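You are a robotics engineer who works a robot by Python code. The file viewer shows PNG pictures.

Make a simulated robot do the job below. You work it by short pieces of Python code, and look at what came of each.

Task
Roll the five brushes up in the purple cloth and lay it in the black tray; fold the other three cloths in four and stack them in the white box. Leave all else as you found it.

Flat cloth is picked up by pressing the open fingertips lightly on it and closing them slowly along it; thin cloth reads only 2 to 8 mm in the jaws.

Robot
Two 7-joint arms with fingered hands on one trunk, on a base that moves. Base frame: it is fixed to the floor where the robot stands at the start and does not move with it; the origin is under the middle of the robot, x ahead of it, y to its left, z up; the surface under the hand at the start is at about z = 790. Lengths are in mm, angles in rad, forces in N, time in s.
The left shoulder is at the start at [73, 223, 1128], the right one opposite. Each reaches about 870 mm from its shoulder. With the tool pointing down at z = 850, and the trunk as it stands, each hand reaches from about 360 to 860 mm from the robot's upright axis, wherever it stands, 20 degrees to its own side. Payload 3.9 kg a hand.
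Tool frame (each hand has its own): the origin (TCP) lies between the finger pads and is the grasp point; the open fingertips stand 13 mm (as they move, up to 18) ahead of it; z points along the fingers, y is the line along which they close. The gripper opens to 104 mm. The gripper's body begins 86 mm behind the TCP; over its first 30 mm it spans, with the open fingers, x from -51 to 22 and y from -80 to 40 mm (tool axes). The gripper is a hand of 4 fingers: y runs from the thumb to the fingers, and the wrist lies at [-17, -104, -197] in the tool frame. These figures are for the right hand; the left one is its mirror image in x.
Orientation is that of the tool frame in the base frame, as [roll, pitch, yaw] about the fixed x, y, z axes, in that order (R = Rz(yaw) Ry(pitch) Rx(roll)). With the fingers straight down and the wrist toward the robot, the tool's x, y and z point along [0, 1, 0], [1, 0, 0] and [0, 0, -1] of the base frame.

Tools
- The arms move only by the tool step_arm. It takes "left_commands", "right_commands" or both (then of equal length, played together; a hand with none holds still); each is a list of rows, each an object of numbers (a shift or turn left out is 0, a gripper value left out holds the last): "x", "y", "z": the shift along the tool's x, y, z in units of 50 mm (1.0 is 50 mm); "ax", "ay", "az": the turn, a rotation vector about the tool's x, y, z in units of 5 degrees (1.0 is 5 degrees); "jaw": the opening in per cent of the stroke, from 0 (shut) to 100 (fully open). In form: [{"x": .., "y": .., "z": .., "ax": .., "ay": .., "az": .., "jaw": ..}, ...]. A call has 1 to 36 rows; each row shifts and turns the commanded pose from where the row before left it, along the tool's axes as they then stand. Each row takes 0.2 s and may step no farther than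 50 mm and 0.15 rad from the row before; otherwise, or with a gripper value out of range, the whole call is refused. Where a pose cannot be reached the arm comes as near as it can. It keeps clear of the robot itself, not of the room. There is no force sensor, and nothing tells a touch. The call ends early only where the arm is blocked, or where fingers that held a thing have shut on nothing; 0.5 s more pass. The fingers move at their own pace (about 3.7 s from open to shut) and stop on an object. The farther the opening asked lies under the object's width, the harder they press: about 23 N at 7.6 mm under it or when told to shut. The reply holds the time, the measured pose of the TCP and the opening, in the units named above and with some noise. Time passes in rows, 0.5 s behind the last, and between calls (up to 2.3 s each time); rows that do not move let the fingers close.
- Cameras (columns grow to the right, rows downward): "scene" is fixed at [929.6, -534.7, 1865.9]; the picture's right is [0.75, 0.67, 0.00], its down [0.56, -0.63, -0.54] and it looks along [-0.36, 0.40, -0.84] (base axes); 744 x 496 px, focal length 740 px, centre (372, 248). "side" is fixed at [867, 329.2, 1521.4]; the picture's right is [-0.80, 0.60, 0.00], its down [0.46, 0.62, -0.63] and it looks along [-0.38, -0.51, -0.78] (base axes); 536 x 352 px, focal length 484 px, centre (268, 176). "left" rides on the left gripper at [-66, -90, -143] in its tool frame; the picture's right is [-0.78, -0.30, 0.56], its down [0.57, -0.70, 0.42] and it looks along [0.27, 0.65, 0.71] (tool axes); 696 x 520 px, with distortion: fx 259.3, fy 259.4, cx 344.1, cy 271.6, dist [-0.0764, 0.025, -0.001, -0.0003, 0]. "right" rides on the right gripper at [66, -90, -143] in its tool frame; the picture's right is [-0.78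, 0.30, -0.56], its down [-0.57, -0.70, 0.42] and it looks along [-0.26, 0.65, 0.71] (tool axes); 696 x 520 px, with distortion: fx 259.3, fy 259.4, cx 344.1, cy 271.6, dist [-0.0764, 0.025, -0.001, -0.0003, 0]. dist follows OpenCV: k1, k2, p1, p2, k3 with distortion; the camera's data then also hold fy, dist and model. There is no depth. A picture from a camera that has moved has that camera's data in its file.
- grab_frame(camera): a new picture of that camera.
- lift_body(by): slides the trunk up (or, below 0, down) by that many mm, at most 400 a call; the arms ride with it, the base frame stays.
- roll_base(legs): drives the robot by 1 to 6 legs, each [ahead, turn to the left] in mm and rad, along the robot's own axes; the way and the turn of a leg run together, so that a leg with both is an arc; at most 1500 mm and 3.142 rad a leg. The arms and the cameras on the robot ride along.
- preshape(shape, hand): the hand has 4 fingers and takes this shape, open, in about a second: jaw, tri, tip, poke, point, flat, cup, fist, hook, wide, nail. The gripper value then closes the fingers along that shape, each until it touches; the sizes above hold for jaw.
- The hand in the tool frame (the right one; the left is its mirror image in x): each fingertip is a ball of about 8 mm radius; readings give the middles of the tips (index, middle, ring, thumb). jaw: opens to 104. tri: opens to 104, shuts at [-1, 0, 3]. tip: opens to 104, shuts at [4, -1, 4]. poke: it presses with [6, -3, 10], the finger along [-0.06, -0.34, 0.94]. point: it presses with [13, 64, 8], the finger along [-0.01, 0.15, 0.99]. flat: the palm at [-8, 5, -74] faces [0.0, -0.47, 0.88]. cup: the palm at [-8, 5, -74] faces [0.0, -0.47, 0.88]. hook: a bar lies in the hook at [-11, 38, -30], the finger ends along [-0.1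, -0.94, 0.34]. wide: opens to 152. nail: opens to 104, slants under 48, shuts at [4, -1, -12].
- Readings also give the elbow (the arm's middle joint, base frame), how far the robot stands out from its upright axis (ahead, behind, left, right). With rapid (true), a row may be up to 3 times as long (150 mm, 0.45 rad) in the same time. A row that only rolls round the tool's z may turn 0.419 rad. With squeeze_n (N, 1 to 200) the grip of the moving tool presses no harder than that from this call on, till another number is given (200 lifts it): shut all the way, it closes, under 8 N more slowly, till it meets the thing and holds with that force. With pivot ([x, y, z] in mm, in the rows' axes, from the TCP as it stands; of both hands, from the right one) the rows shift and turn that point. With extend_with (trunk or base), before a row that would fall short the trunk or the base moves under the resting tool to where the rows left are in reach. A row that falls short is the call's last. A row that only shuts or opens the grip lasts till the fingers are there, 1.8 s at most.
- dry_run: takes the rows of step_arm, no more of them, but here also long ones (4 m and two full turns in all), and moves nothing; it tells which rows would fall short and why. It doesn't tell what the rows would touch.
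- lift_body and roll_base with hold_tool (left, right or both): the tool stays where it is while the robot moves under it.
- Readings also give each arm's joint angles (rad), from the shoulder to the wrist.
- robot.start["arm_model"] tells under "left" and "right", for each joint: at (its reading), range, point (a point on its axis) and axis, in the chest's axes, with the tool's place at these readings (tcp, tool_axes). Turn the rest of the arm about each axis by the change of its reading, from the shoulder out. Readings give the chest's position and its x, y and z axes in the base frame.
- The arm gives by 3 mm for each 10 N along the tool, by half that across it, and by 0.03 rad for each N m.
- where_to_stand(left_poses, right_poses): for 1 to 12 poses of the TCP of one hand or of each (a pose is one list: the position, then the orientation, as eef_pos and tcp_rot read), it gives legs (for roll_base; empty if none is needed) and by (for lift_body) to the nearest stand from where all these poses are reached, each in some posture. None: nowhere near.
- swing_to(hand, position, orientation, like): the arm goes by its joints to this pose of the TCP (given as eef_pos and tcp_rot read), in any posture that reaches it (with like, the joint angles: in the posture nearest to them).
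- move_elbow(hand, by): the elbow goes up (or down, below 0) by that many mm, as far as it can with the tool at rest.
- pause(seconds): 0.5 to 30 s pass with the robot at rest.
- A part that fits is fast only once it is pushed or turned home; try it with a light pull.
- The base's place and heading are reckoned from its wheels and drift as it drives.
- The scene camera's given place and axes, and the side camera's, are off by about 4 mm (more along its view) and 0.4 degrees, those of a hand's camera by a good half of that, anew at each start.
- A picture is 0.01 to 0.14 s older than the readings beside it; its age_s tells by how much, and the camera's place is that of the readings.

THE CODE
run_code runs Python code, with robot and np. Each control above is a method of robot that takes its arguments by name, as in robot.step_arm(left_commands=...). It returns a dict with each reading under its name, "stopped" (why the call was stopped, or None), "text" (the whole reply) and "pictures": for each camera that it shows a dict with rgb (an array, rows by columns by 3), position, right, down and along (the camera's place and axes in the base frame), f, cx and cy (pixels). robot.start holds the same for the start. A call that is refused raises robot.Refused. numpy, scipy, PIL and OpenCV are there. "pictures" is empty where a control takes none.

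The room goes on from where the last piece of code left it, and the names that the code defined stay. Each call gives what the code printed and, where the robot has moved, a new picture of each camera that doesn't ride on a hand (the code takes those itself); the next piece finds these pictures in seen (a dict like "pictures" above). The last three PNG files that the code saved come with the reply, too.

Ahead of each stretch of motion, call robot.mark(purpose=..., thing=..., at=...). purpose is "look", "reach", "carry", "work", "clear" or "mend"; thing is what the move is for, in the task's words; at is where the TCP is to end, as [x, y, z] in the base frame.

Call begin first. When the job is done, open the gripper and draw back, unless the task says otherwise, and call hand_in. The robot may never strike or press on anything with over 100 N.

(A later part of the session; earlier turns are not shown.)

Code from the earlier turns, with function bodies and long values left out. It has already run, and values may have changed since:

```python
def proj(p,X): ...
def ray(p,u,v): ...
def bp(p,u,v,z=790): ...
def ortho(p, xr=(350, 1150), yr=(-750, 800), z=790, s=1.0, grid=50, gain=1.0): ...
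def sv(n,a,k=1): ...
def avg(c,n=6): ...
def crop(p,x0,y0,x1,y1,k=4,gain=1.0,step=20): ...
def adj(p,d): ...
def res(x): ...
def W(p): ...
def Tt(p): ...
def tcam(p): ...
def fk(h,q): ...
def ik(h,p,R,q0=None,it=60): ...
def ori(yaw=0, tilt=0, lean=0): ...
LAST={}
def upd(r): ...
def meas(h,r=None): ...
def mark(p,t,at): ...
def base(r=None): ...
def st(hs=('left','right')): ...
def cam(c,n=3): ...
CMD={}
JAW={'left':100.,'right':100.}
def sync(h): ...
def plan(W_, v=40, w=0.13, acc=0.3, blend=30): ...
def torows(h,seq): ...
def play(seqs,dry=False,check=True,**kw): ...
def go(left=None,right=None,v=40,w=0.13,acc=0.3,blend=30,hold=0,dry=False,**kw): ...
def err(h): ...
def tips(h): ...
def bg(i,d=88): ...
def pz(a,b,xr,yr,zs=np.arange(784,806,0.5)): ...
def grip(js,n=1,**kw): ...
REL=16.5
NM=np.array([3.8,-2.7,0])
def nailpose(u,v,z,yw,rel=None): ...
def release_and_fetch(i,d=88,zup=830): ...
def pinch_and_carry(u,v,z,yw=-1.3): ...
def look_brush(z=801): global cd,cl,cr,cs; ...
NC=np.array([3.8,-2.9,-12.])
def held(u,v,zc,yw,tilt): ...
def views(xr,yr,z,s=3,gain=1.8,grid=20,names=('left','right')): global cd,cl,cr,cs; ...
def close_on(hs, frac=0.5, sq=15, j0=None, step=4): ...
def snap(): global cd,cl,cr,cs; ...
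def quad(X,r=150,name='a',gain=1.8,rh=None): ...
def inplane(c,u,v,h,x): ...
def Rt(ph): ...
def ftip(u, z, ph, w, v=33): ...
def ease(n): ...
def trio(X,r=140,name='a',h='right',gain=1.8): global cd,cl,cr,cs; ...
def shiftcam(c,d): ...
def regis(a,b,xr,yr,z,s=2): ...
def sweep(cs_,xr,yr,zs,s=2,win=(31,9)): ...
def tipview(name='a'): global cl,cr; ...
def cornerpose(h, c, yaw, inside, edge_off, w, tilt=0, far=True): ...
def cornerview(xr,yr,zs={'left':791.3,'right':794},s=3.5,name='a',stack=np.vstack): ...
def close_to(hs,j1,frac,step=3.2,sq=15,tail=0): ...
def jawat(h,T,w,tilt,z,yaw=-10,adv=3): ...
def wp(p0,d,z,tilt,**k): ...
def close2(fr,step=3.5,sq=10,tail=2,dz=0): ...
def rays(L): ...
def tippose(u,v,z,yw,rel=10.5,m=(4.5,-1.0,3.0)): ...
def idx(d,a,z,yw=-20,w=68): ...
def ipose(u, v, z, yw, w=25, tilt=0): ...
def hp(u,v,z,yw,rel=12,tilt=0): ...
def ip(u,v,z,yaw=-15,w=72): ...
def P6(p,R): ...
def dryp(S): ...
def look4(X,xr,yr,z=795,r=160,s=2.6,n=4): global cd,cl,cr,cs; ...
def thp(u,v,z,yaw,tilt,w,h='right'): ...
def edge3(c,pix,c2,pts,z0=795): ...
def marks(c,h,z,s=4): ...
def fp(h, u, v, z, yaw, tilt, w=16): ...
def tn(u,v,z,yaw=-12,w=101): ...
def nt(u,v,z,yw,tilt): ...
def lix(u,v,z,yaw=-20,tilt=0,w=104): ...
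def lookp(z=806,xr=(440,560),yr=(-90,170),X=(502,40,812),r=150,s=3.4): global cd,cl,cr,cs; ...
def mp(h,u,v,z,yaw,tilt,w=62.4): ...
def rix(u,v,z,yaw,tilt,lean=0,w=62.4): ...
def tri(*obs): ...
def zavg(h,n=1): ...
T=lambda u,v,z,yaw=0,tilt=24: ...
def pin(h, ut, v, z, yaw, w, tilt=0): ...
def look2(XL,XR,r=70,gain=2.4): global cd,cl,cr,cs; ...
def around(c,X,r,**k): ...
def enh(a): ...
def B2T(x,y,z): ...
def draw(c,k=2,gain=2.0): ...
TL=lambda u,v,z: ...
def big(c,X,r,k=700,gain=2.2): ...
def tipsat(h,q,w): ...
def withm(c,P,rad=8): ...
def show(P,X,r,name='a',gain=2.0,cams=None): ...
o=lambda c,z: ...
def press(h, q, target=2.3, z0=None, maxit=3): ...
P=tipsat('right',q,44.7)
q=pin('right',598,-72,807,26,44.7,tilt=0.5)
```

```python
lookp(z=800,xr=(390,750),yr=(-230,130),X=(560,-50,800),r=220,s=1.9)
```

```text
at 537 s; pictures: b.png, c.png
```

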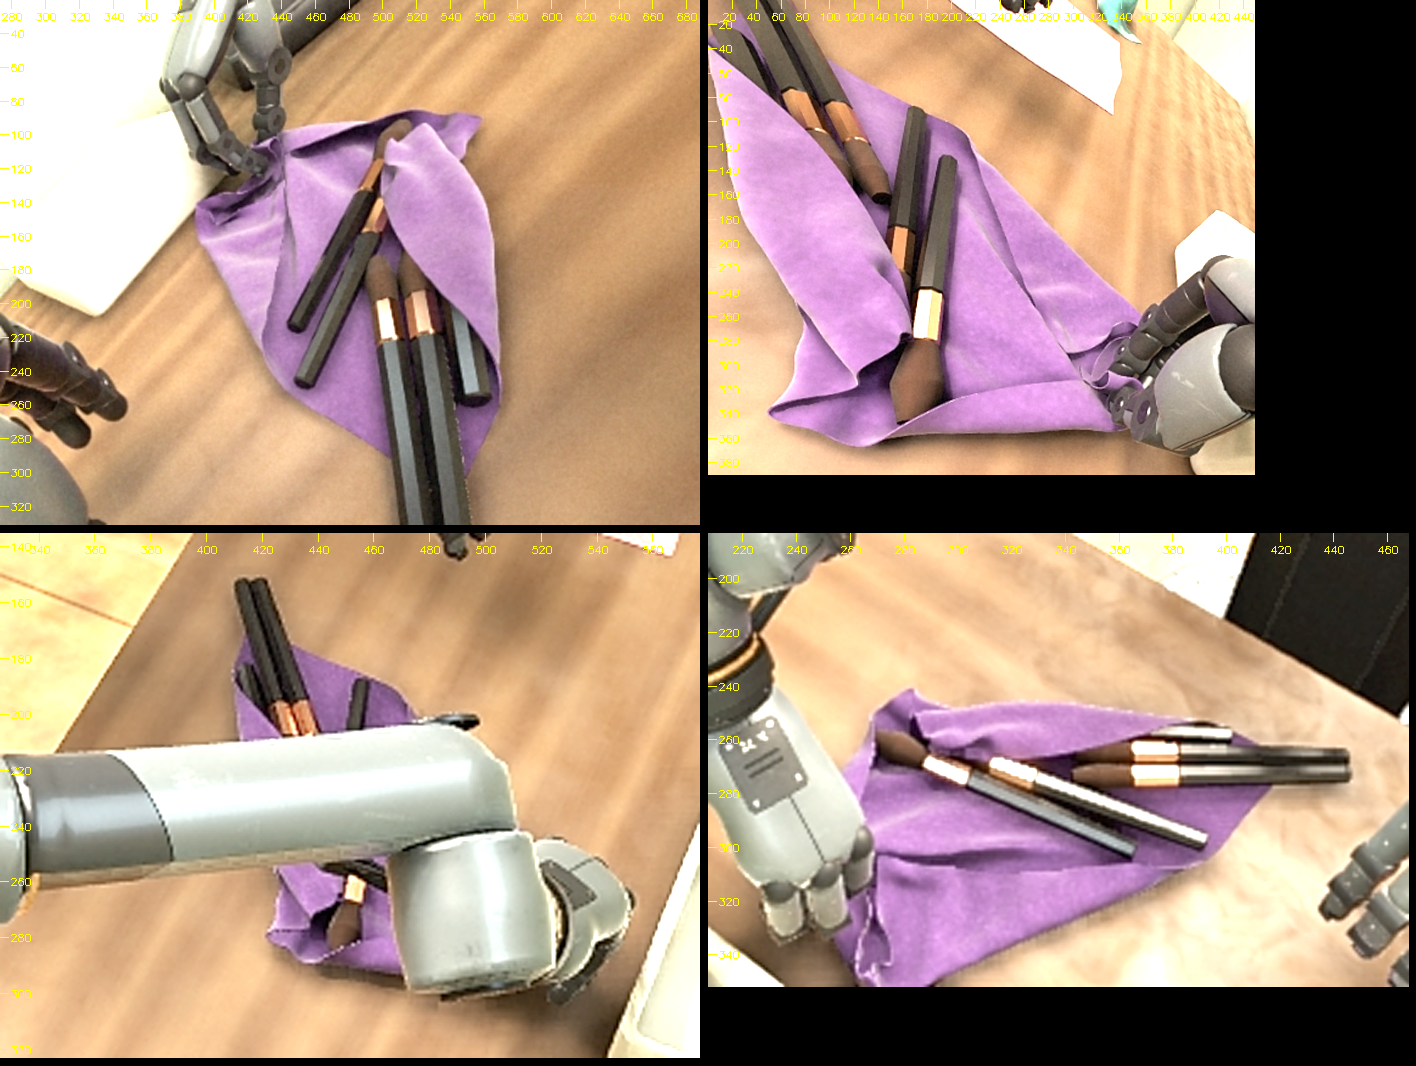

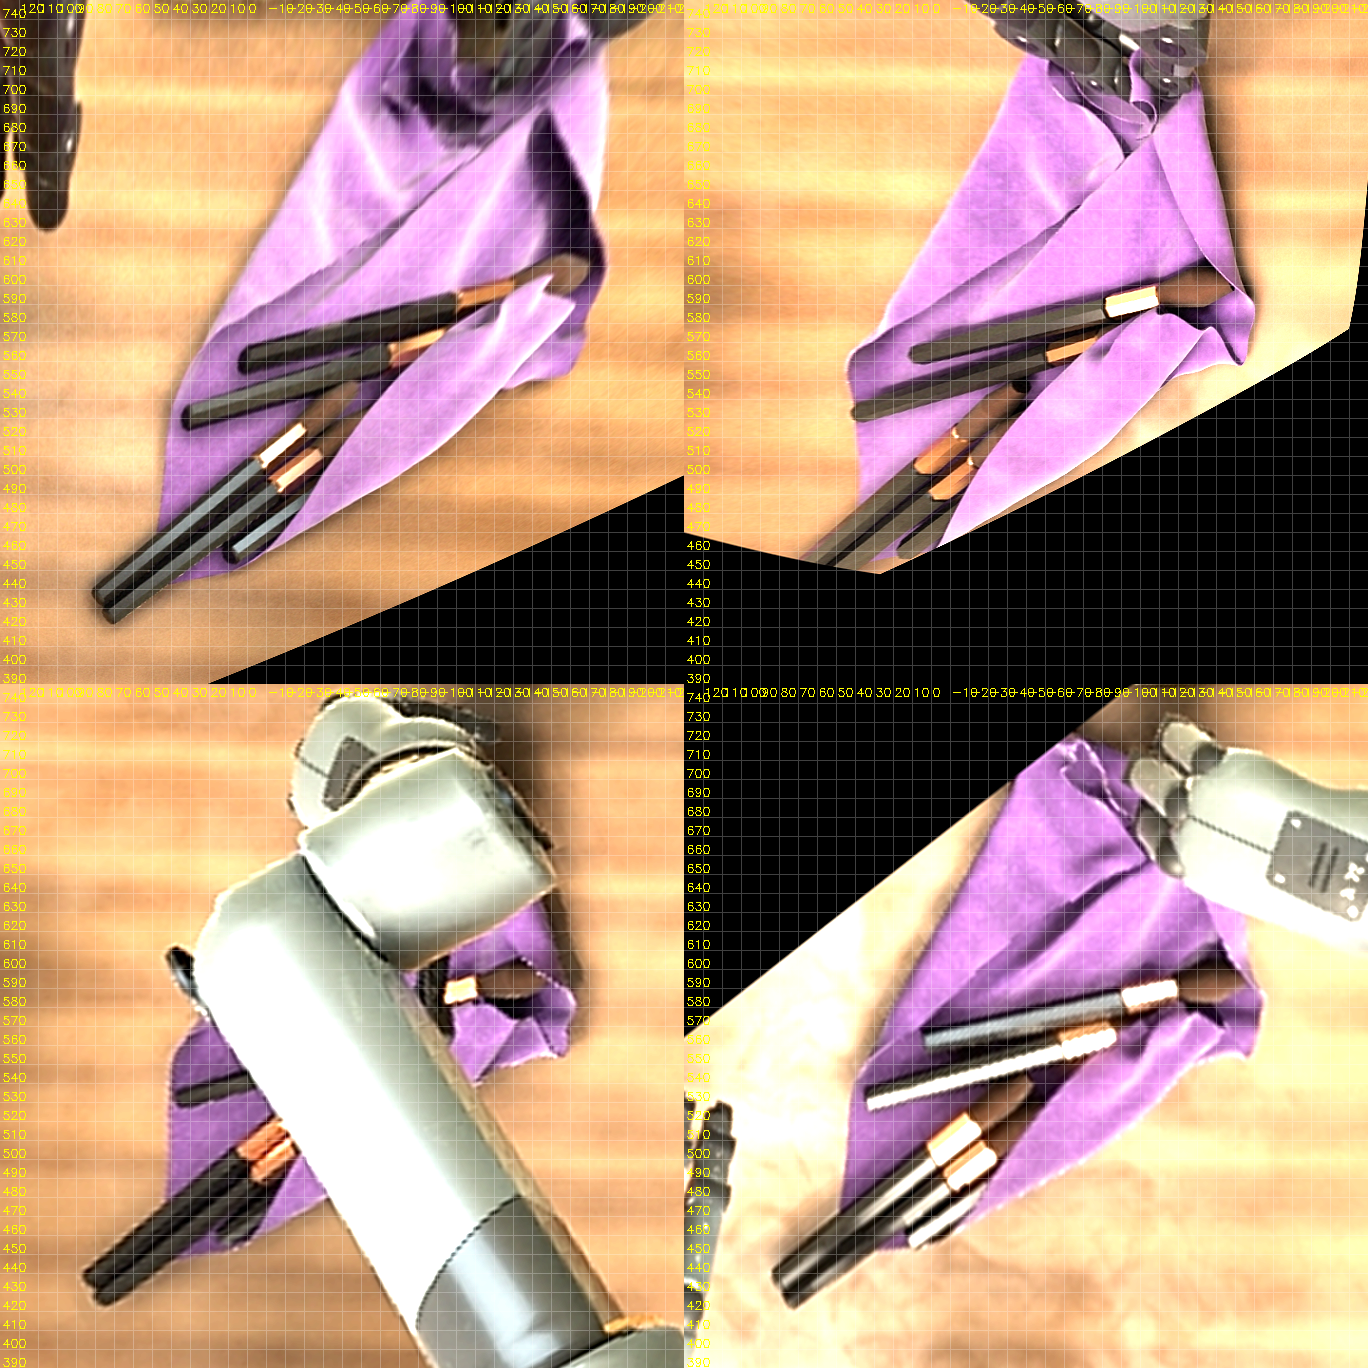

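```python
mark('clear','purple cloth',[680,-190,890])
p,R=CMD['right']
go(right=[dict(p=p+[0,0,0.5],jaw=35)],v=5,hold=3)
go(right=[dict(p=p+[-2,-8,40],r=20,v=16),dict(p=[680,-190,890],R=ori(60))],v=30)
st()
lookp(z=798,xr=(530,770),yr=(-200,80),X=(660,-80,800),r=110,s=2.5)
```

```text
left [512.2 138.4 859. ] rot [  0.1  -7.8 -20.1] w 90.6 jaw q [-0.18  0.88 -0.72  2.28 -0.02 -0.87  0.75]
right [ 680.3 -190.4  890.4] rot [-0.2  0.  59.8] w 37.4 jaw q [ 0.81  1.14 -1.09  1.76  1.52 -0.7  -0.38]
t 540.3 base [ 9.8457e+01 -1.2628e+01  1.9000e-02] chest z 1258.5 stopped None
at 540 s; pictures: scene, side, b.png, c.png
```

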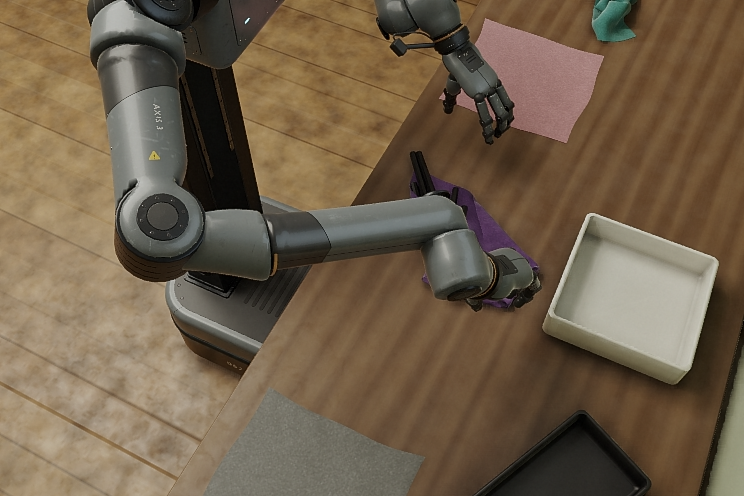

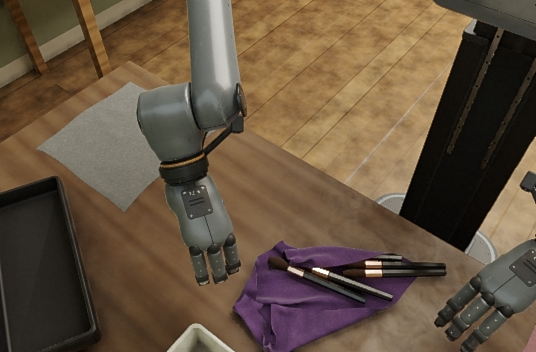

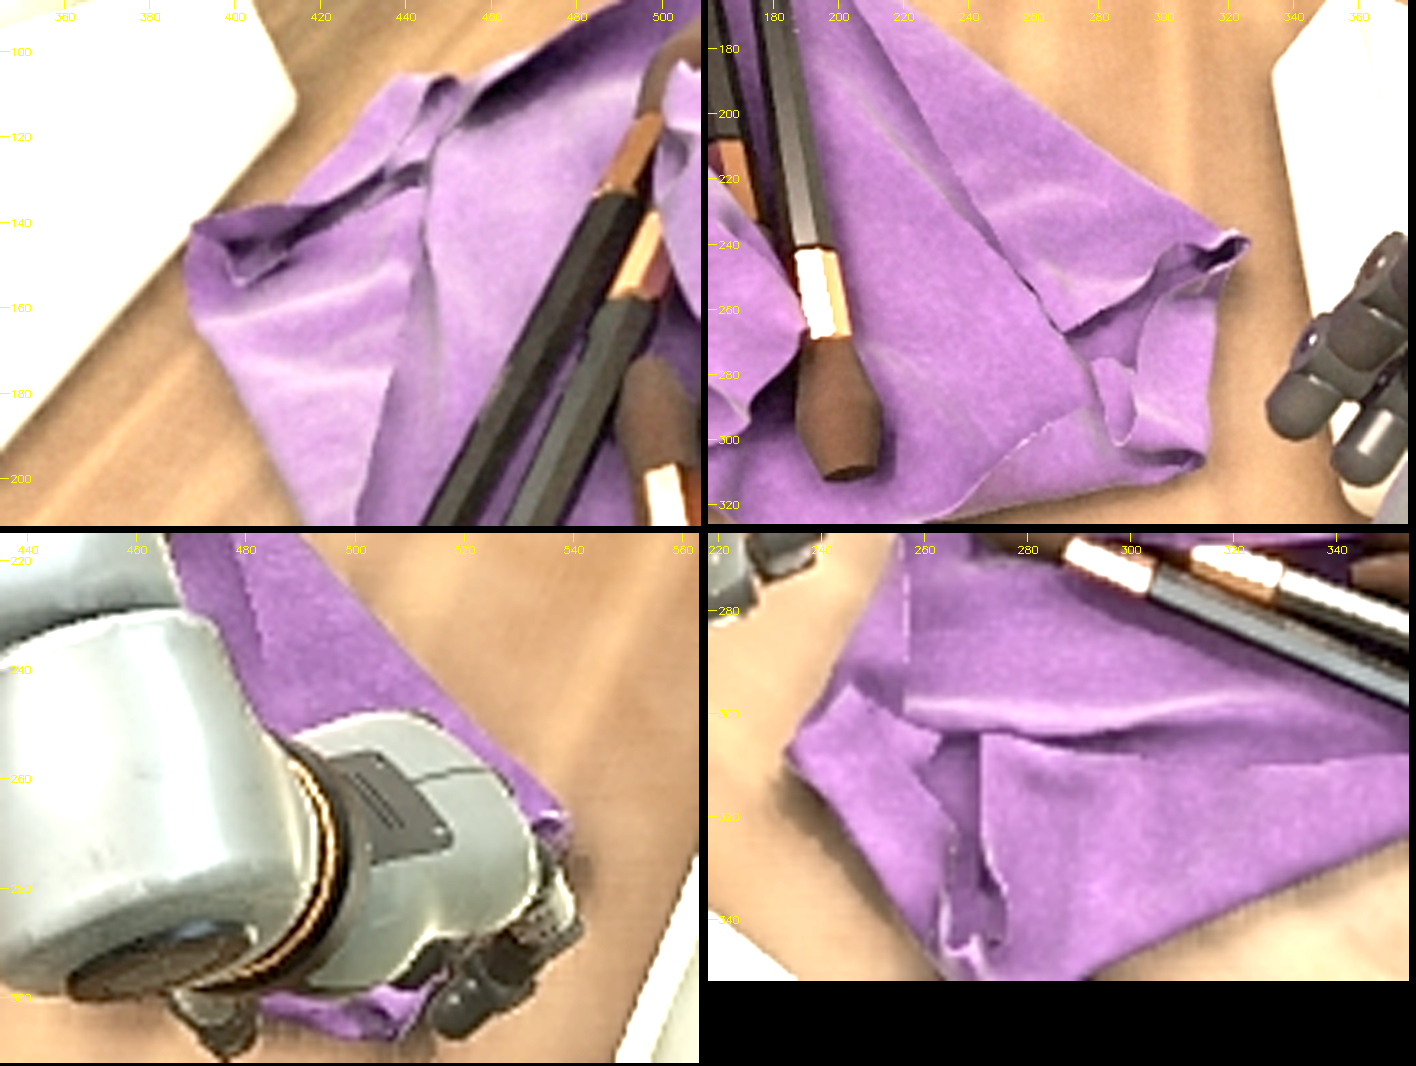

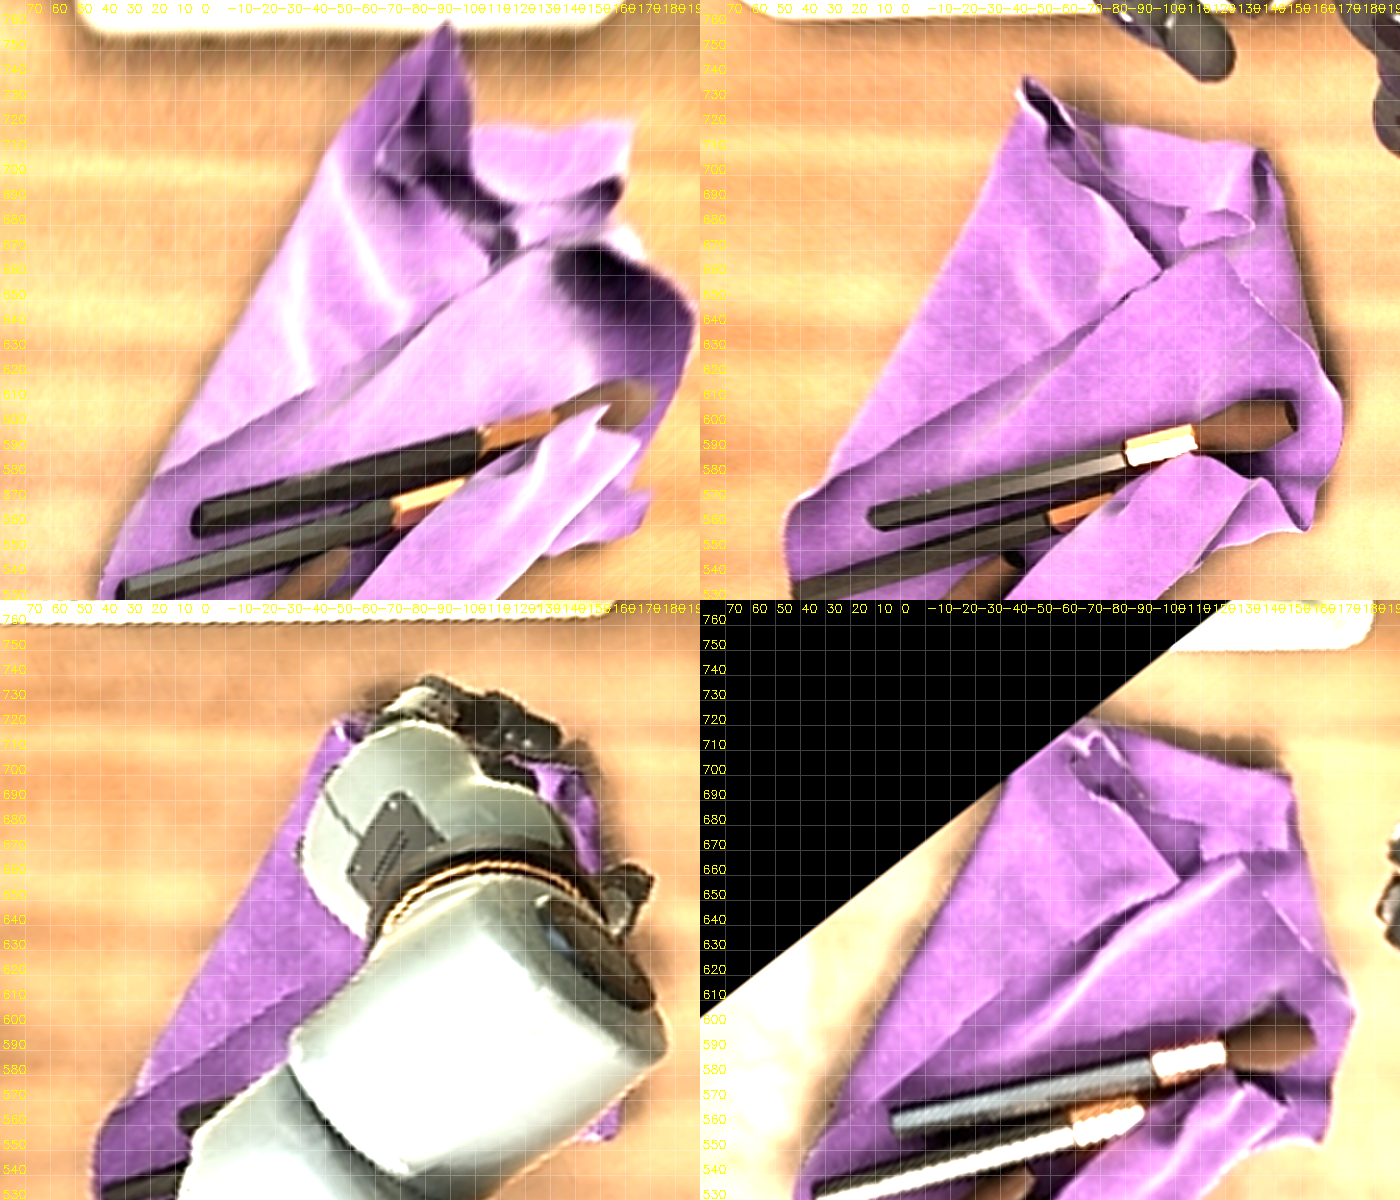

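```python
cl=cam('left',8); cr=cam('right',8); cs=cam('scene',8); cd=cam('side',8)
def curve3(cA,ptsA,cB,ptsB):
    # for each point of curve A find the depth at which it projects nearest to polyline B
    B=np.array(ptsB,float); Bs=np.vstack([np.linspace(B[i],B[i+1],40) for i in range(len(B)-1)]); out=[]
    for a in ptsA:
        zs=np.arange(790,840,0.25); X=np.array([bp(cA,a[0],a[1],z) for z in zs]); uv=proj(cB,X)
        d=np.linalg.norm(uv[:,None]-Bs[None],axis=2).min(1); i=np.argmin(d); out.append(np.r_[X[i],d[i]])
    return np.array(out).round(1)
print('left flap O edge'); print(curve3(cr,[(269,267),(281,259),(290,254),(298,243),(305,240),(313,241)],cd,[(271,304),(271,322),(272,330),(276,337),(276,345),(273,347)]))
print(curve3(cr,[(269,267),(281,259),(290,254),(298,243),(305,240),(313,241)],cl,[(443,132),(430,138),(420,143),(412,150),(401,155),(398,146)]))
print('left flap near edge'); print(curve3(cr,[(262,255),(247,236),(230,210),(215,185)],cl,[(443,132),(441,160),(436,178),(430,200),(428,212)]))
print('right hem'); print(curve3(cr,[(275,291),(262,297),(248,311),(236,320)],cl,[(447,122),(450,116),(457,110),(472,101),(490,92)]))
show([],(680,-100,800),60)
```

```text
left flap O edge
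[[ 6.591e+02 -1.088e+02  8.060e+02  1.300e+00]
 [ 6.661e+02 -1.058e+02  8.208e+02  1.000e-01]
 [ 6.757e+02 -9.850e+01  8.215e+02  1.000e-01]
 [ 6.762e+02 -9.590e+01  8.398e+02  1.200e+00]
 [ 6.994e+02 -7.020e+01  8.125e+02  1.000e-01]
 [ 7.126e+02 -6.560e+01  8.080e+02  0.000e+00]]
[[ 6.603e+02 -1.070e+02  8.028e+02  1.000e-01]
 [ 6.736e+02 -9.510e+01  8.030e+02  1.000e-01]
 [ 6.854e+02 -8.540e+01  8.010e+02  1.000e-01]
 [ 6.957e+02 -6.890e+01  8.020e+02  1.000e-01]
 [ 7.004e+02 -6.890e+01  8.108e+02  1.000e-01]
 [ 7.084e+02 -7.080e+01  8.150e+02  3.400e+00]]
left flap near edge
[[ 6.499e+02 -9.990e+01  8.120e+02  3.400e+00]
 [ 6.321e+02 -8.760e+01  8.212e+02  1.400e+00]
 [ 6.125e+02 -7.240e+01  8.340e+02  8.000e-01]
 [ 6.017e+02 -1.160e+01  7.950e+02  1.700e+00]]
right hem
[[ 6.660e+02 -1.331e+02  8.032e+02  1.000e-01]
 [ 6.505e+02 -1.438e+02  8.105e+02  1.000e-01]
 [ 6.380e+02 -1.582e+02  8.102e+02  2.000e-01]
 [ 6.281e+02 -1.667e+02  8.100e+02  1.000e-01]]
at 540 s; pictures: a.png
```

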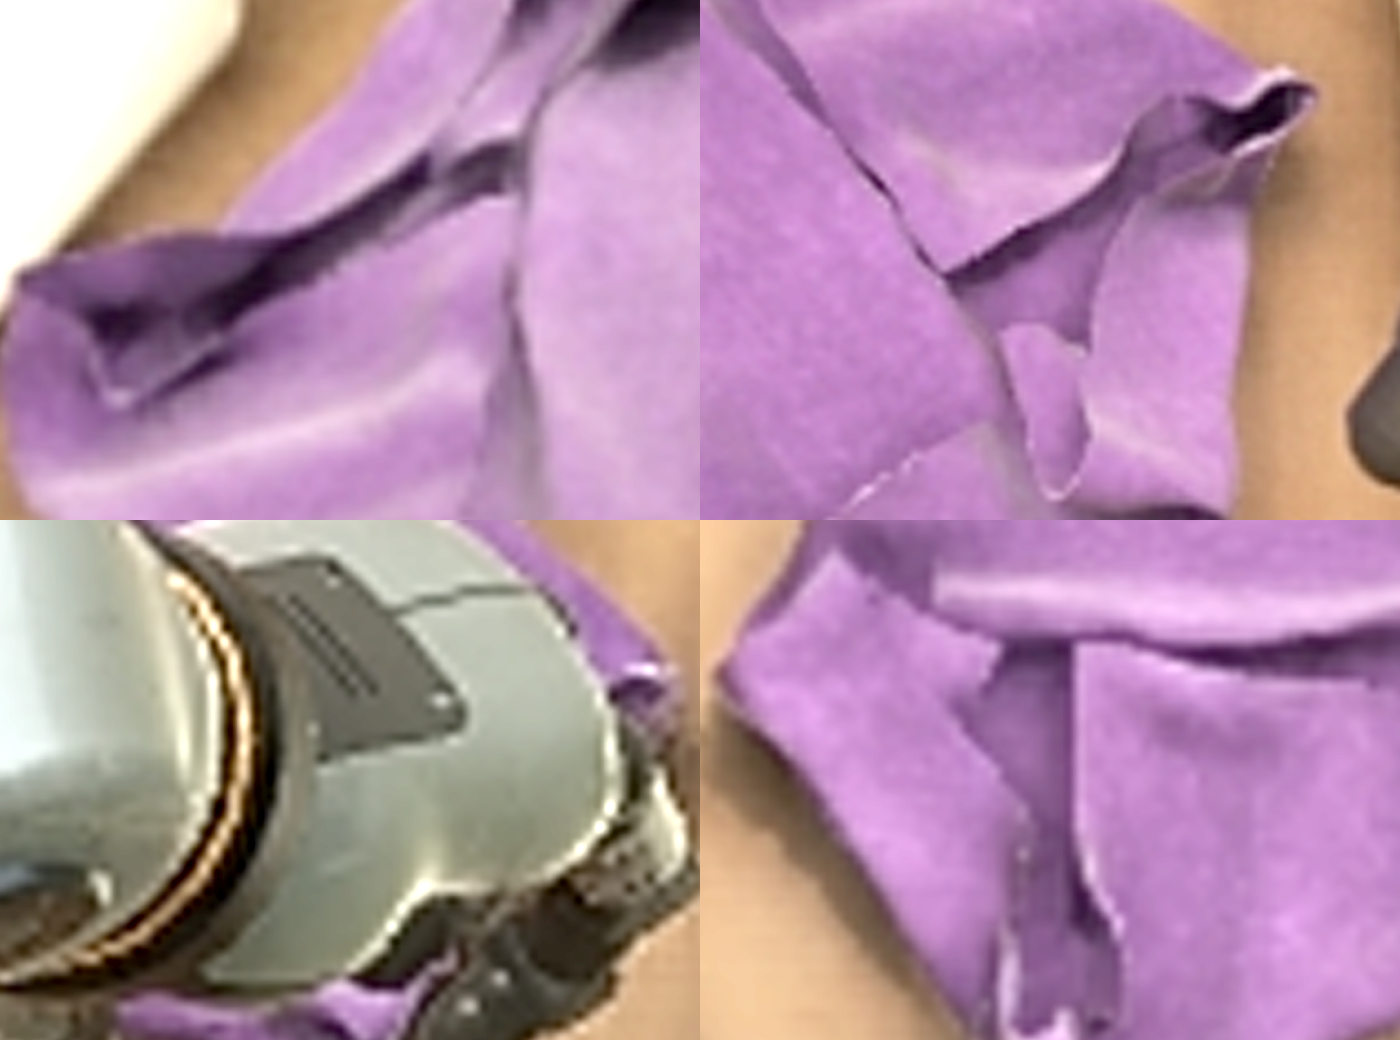

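```python
xr=(400,630); yr=(-170,110); s=2.5
o=lambda c,z:ortho(c,xr,yr,z,s,gain=2.8,grid=10)
sv('c',np.vstack([np.hstack([o(cl,801),o(cr,801)]),np.hstack([o(cs,801),o(cd,801)])]))
print(REL,NM,NC)
show([],(490,20,800),100)
```

```text
16.5 [ 3.8 -2.7  0. ] [  3.8  -2.9 -12. ]
at 540 s; pictures: c.png, a.png
```

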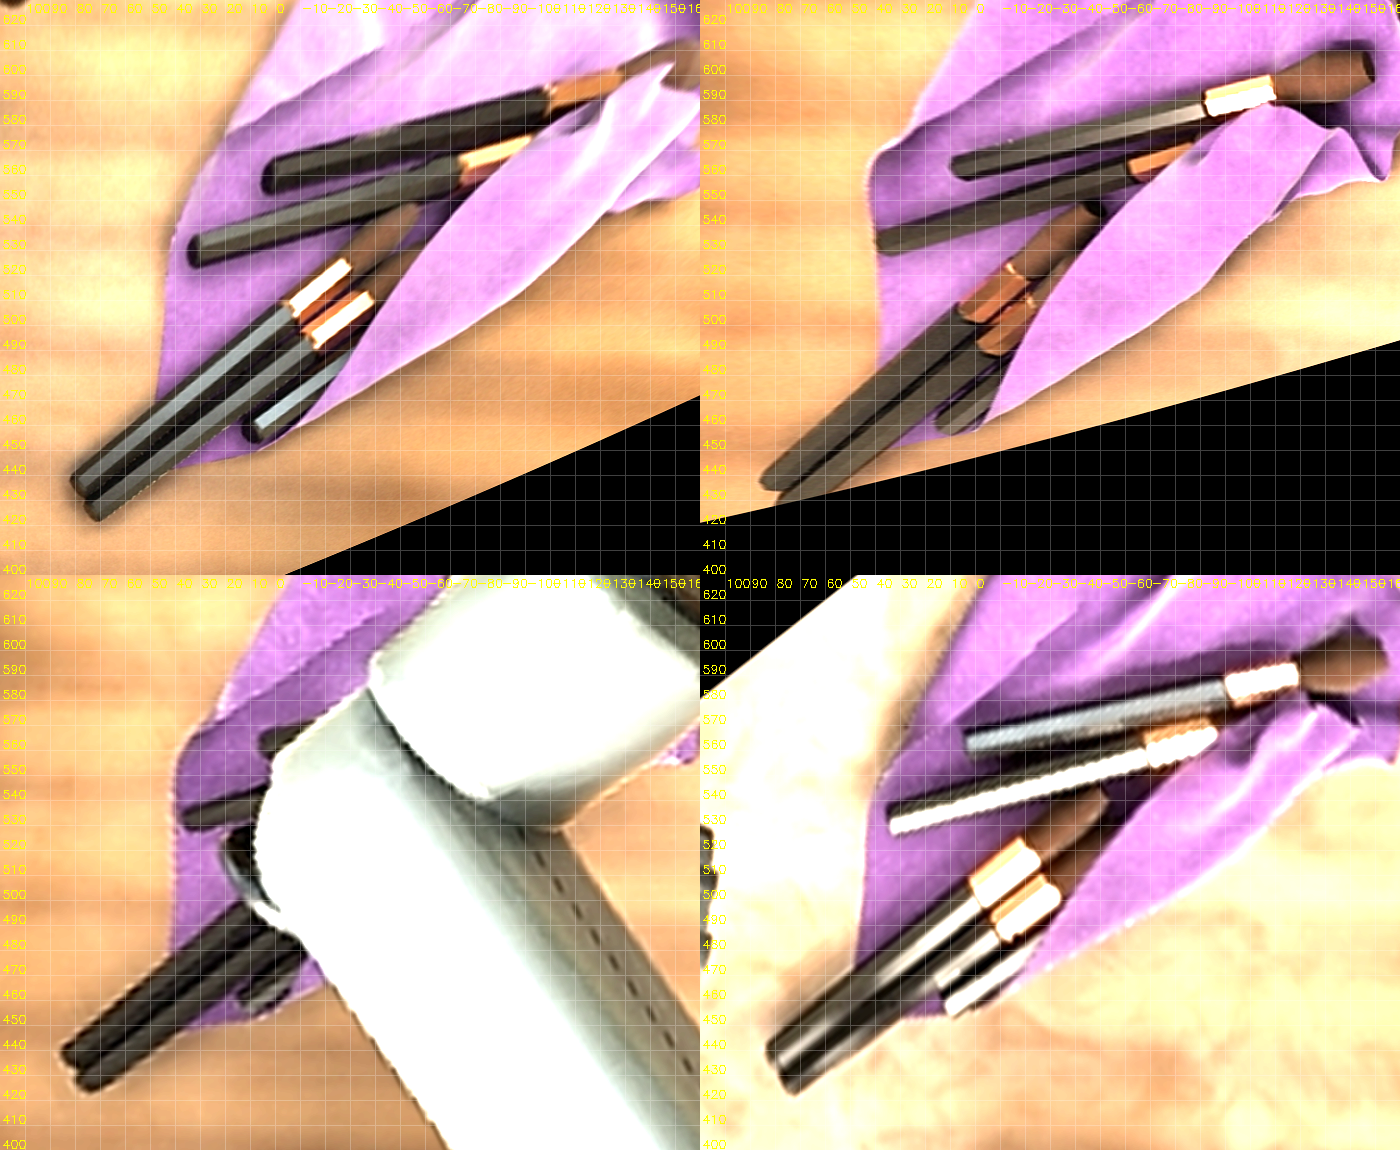

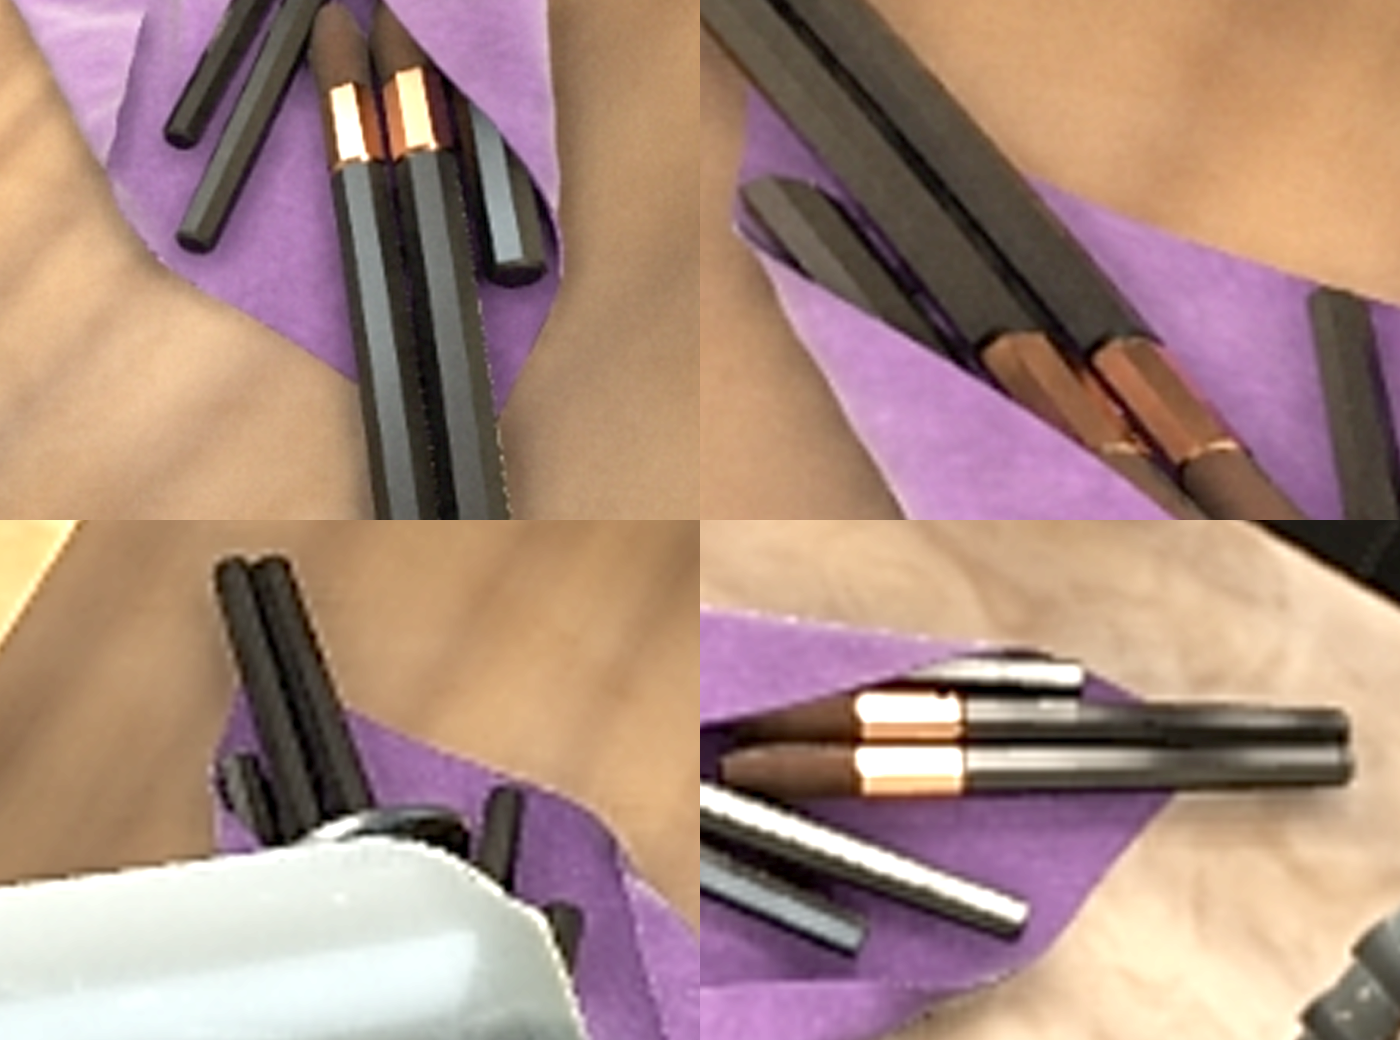

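```python
mark('mend','brushes',[463,39,850])
go(right=[dict(p=[590,-110,905],R=ori(42),r=60),dict(p=[463,39,850],R=ori(24))],
   left=[dict(p=[505,240,900],R=ori(-25,4)),dict(p=[520,320,905],R=ori(-30,0))],v=45)
upd(robot.preshape(shape='nail',hand='right')); JAW['right']=100
grip({'right':35},2)
st(); print(LAST['right_fingertips'])
```

```text
left [519.3 320.5 906.3] rot [  0.   -0.3 -29.8] w 90.6 jaw q [-0.27  1.74 -0.4   2.27  0.92 -0.33  0.44]
right [463.7  38.7 849.4] rot [-0.2 -0.  24.2] w 35.4 nail q [ 0.39  0.57 -1.35  2.12 -0.1  -1.33  1.16]
t 546.0 base [ 9.8361e+01 -1.2601e+01  1.9000e-02] chest z 1259.3 stopped None
[[8.8, 25.2, -11.5], [-10.5, -3.0, -45.1], [-30.6, -7.3, -54.0], [0.8, -27.2, -13.2]]
at 546 s; pictures: scene, side
```

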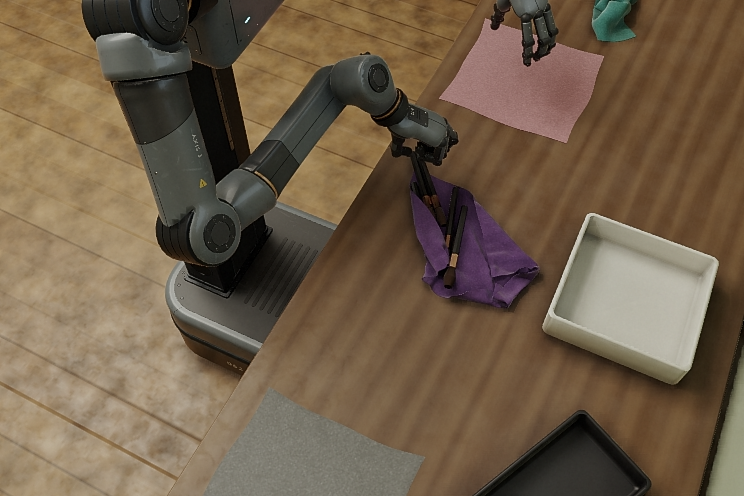

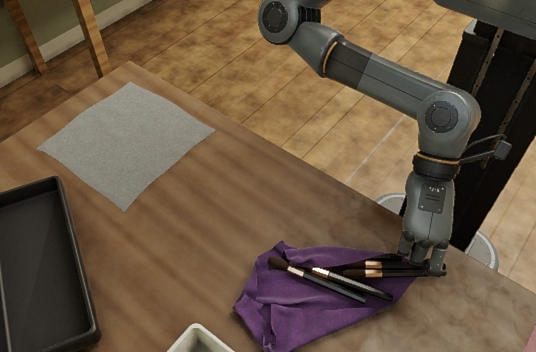

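```python
cl=cam('left',4); cr=cam('right',4); cs=cam('scene',4); cd=cam('side',4)
xr=(400,630); yr=(-170,110); s=2.5
o=lambda c,z:ortho(c,xr,yr,z,s,gain=2.8,grid=10)
sv('c',np.vstack([np.hstack([o(cl,800),o(cr,800)]),np.hstack([o(cs,800),o(cd,800)])]))
```

```text
at 546 s; pictures: c.png
```

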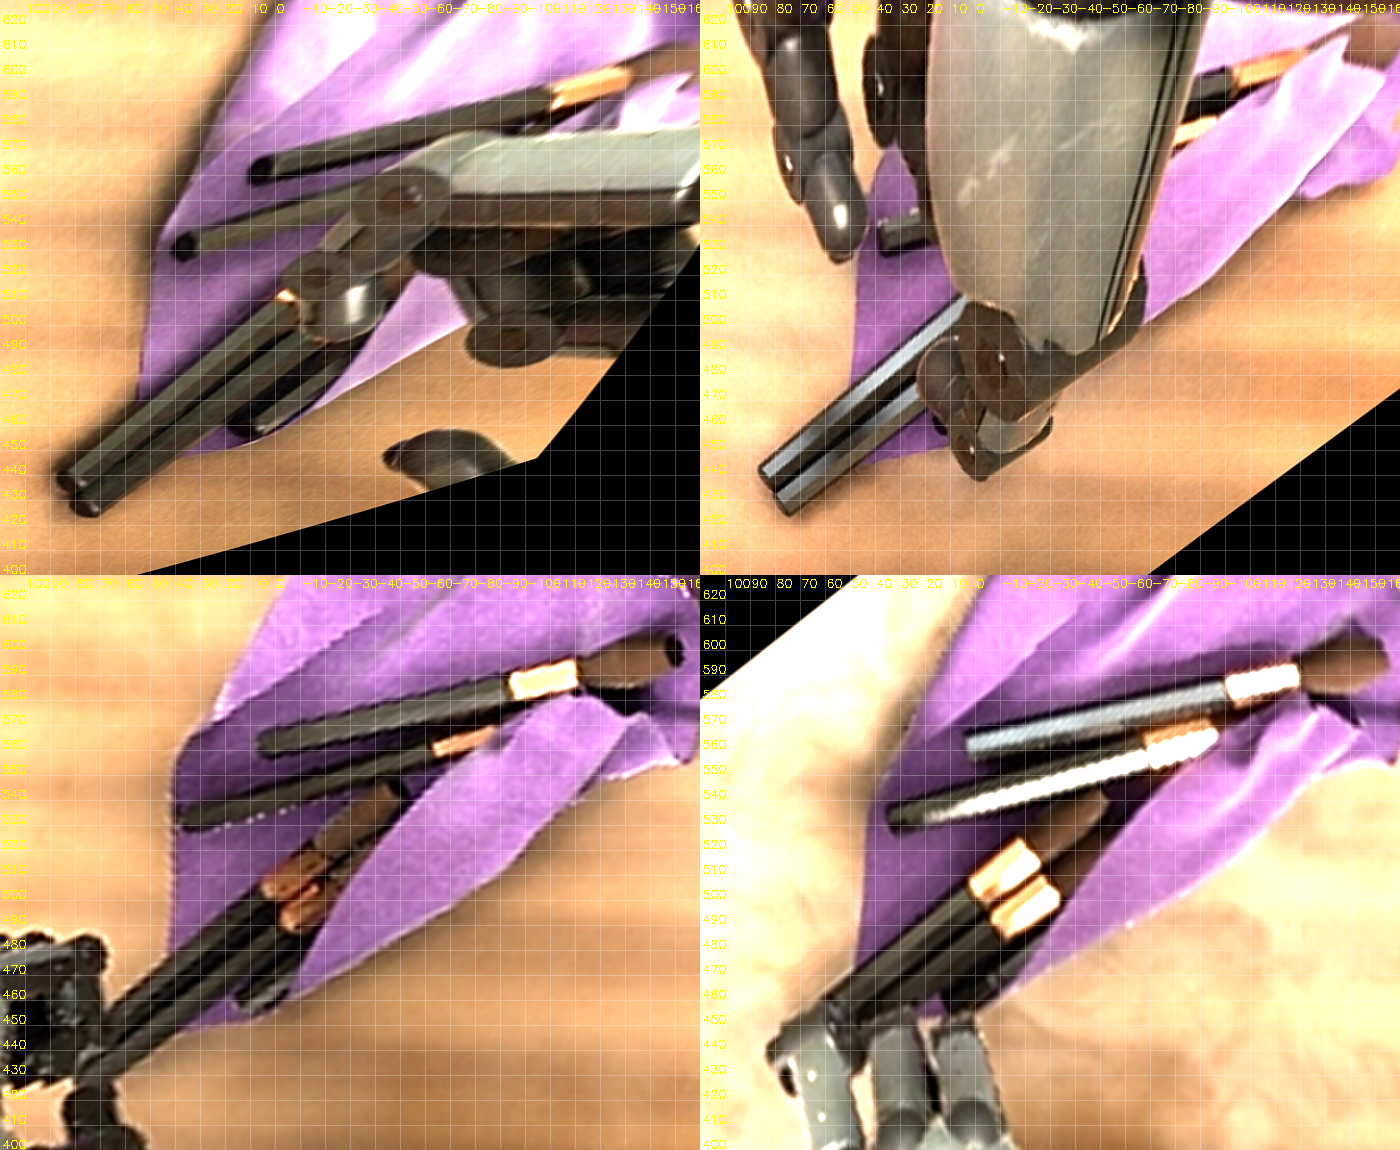

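```python
def npose(u,v,z,yw,rel=16.5,m=(3.8,-2.7,0)):
    R=ori(yw-rel); return dict(p=np.array([u,v,z],float)-R@np.array(m),R=R)
q=npose(450,57.5,789.3,37,11,(4.5,-1.3,0))
mark('mend','brushes',q['p'])
go(right=[dict(p=q['p']+[0,0,28],R=q['R'],r=10),dict(p=q['p']+[0,0,7],R=q['R'],r=2,v=16),dict(p=q['p'],R=q['R'],v=5)],v=25)
print(zavg('right'),tips('right').round(1))
grip({'right':0},1,squeeze_n=5)
st(); print(tips('right').round(1))
cl=cam('left',4); cr=cam('right',4); cs=cam('scene',4); cd=cam('side',4)
show([],(460,40,800),80)
```

```text
[ 1.19102029 -0.10006223  0.2       ] [[472.8  73.9 800.4]
 [456.2  43.1 834.6]
 [461.1  23.2 843.5]
 [429.5  42.8 802.7]]
left [519.2 320.5 906.3] rot [  0.   -0.3 -29.8] w 90.6 jaw q [-0.27  1.74 -0.4   2.27  0.92 -0.33  0.44]
right [454.   53.4 788.9] rot [-0.1 -0.  25.8] w 20.0 nail q [ 0.36  0.52 -1.42  1.94 -0.18 -1.19  1.22]
t 549.4 base [ 9.8361e+01 -1.2601e+01  1.9000e-02] chest z 1259.2 stopped None
[[463.8  67.8 801.2]
 [455.7  42.8 839.9]
 [460.4  23.4 847.2]
 [436.2  44.5 801.4]]
at 550 s; pictures: scene, side, a.png
```

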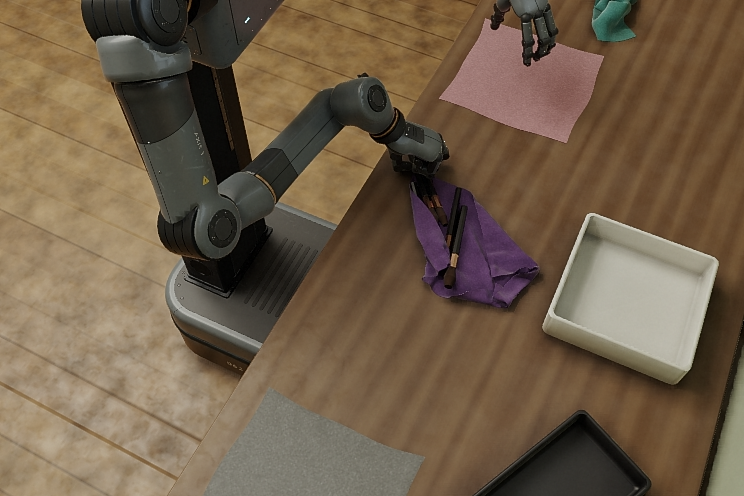

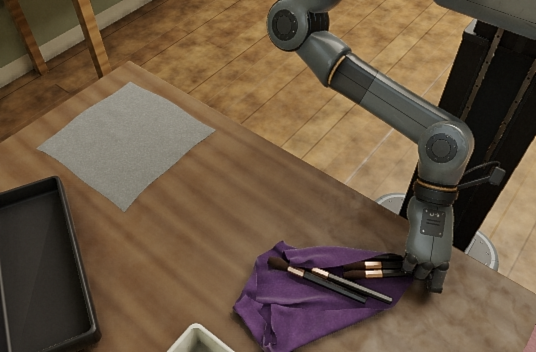

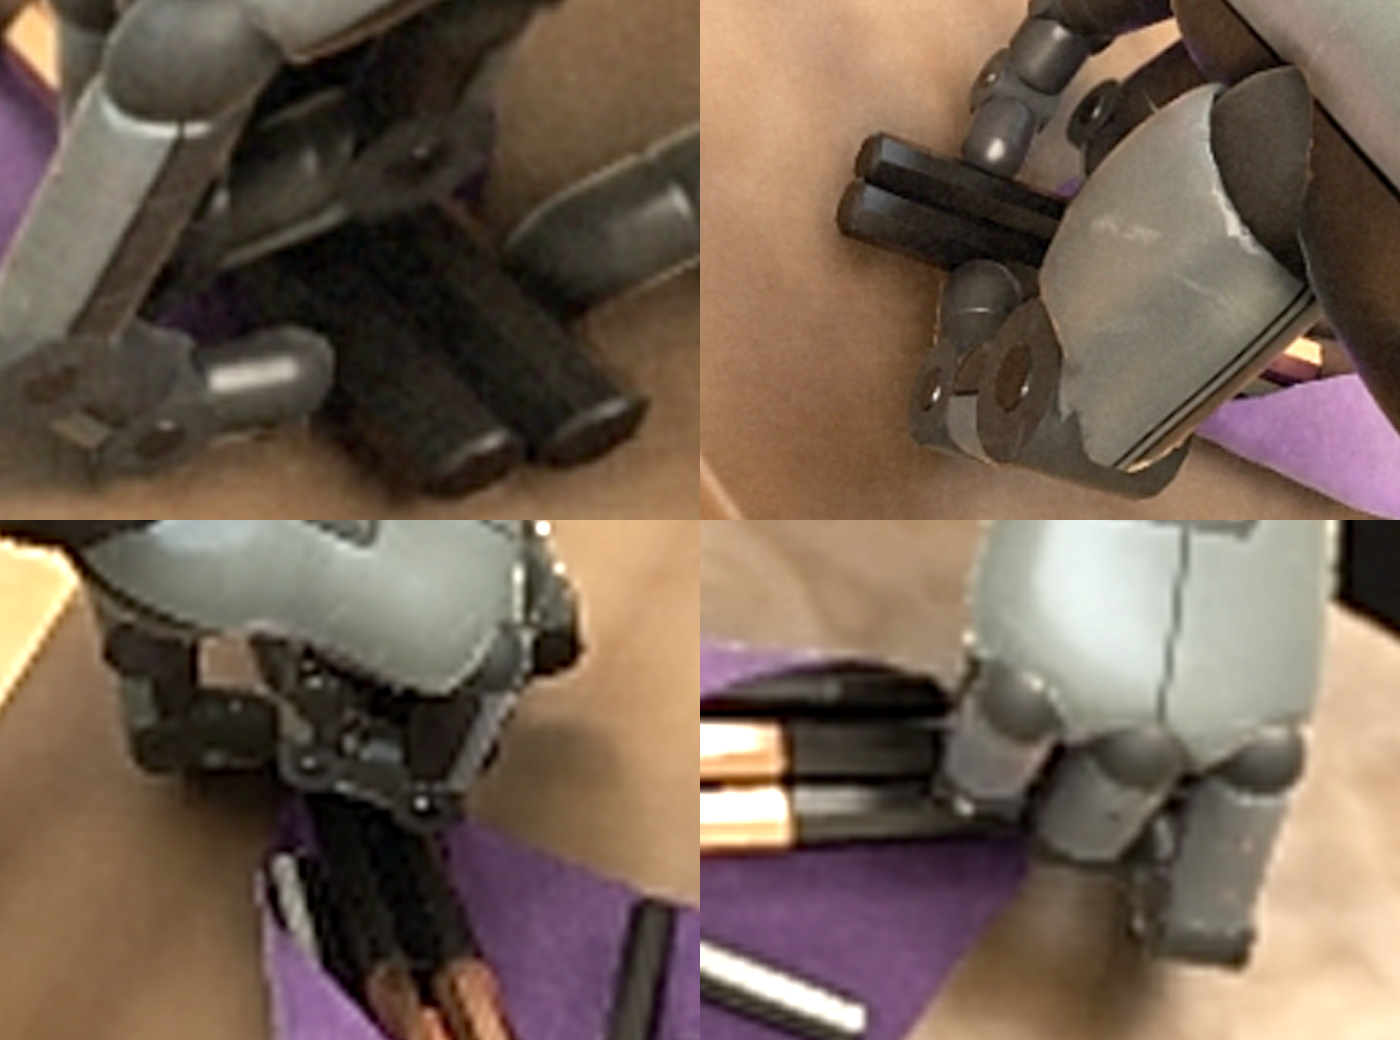

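```python
def trailer(path,yw0,L):
    p=np.array(path[0],float); h=p+L*np.array([np.sin(np.radians(yw0)),-np.cos(np.radians(yw0))]); out=[]
    for a,b in zip(path[:-1],path[1:]):
        for t in np.linspace(0,1,30)[1:]:
            p=np.array(a)+(np.array(b)-np.array(a))*t; d=h-p; h=p+d/np.linalg.norm(d)*L
        d=h-p; out.append(np.degrees(np.arctan2(d[0],-d[1])))
    return out
path=[(450,57.5),(437,80),(427,125),(428,180)]; yws=trailer(path,37,105); print(np.round(yws,1))
wps=[dict(npose(*pp,z,yw,11,(4.5,-1.3,0)),r=15) for pp,yw,z in zip(path[1:],yws,(792,792,790))]
mark('mend','brushes',wps[-1]['p'])
go(right=wps,v=16)
st()
grip({'right':36},2)
p,R=CMD['right']; go(right=[dict(p=p+[0,0,30],r=10),dict(p=p+[25,-70,60],R=ori(12),jaw=22)],v=30)
st(); print(LAST['right_fingertips'])
cl=cam('left',4); cr=cam('right',4); cs=cam('scene',4); cd=cam('side',4)
xr=(390,620); yr=(-120,230); s=2.0
sv('c',np.vstack([np.hstack([o(cl,800),o(cr,800)]),np.hstack([o(cs,800),o(cd,800)])]))
```

```text
[35.5 27.5 16.2]
left [519.3 320.6 906.2] rot [  0.   -0.3 -29.8] w 90.6 jaw q [-0.27  1.74 -0.4   2.27  0.92 -0.33  0.44]
right [431.  175.3 789.3] rot [-0.1 -0.   5.1] w 19.1 nail q [ 0.33 -0.02 -1.45  1.49 -0.34 -1.48  1.5 ]
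t 552.9 base [ 9.8361e+01 -1.2601e+01  1.9000e-02] chest z 1259.4 stopped None
left [519.4 320.4 906.3] rot [  0.   -0.3 -29.8] w 90.6 jaw q [-0.27  1.74 -0.4   2.27  0.92 -0.33  0.44]
right [455.5 105.  849.1] rot [-0.3 -0.1 11.8] w 23.1 nail q [ 0.34  0.24 -1.35  1.9  -0.25 -1.54  1.28]
t 556.4 base [ 9.8361e+01 -1.2601e+01  1.9000e-02] chest z 1259.0 stopped None
[[8.3, 18.3, -12.5], [-11.3, -2.9, -46.1], [-30.3, -7.4, -53.6], [0.8, -20.6, -11.6]]
at 556 s; pictures: scene, side, c.png
```

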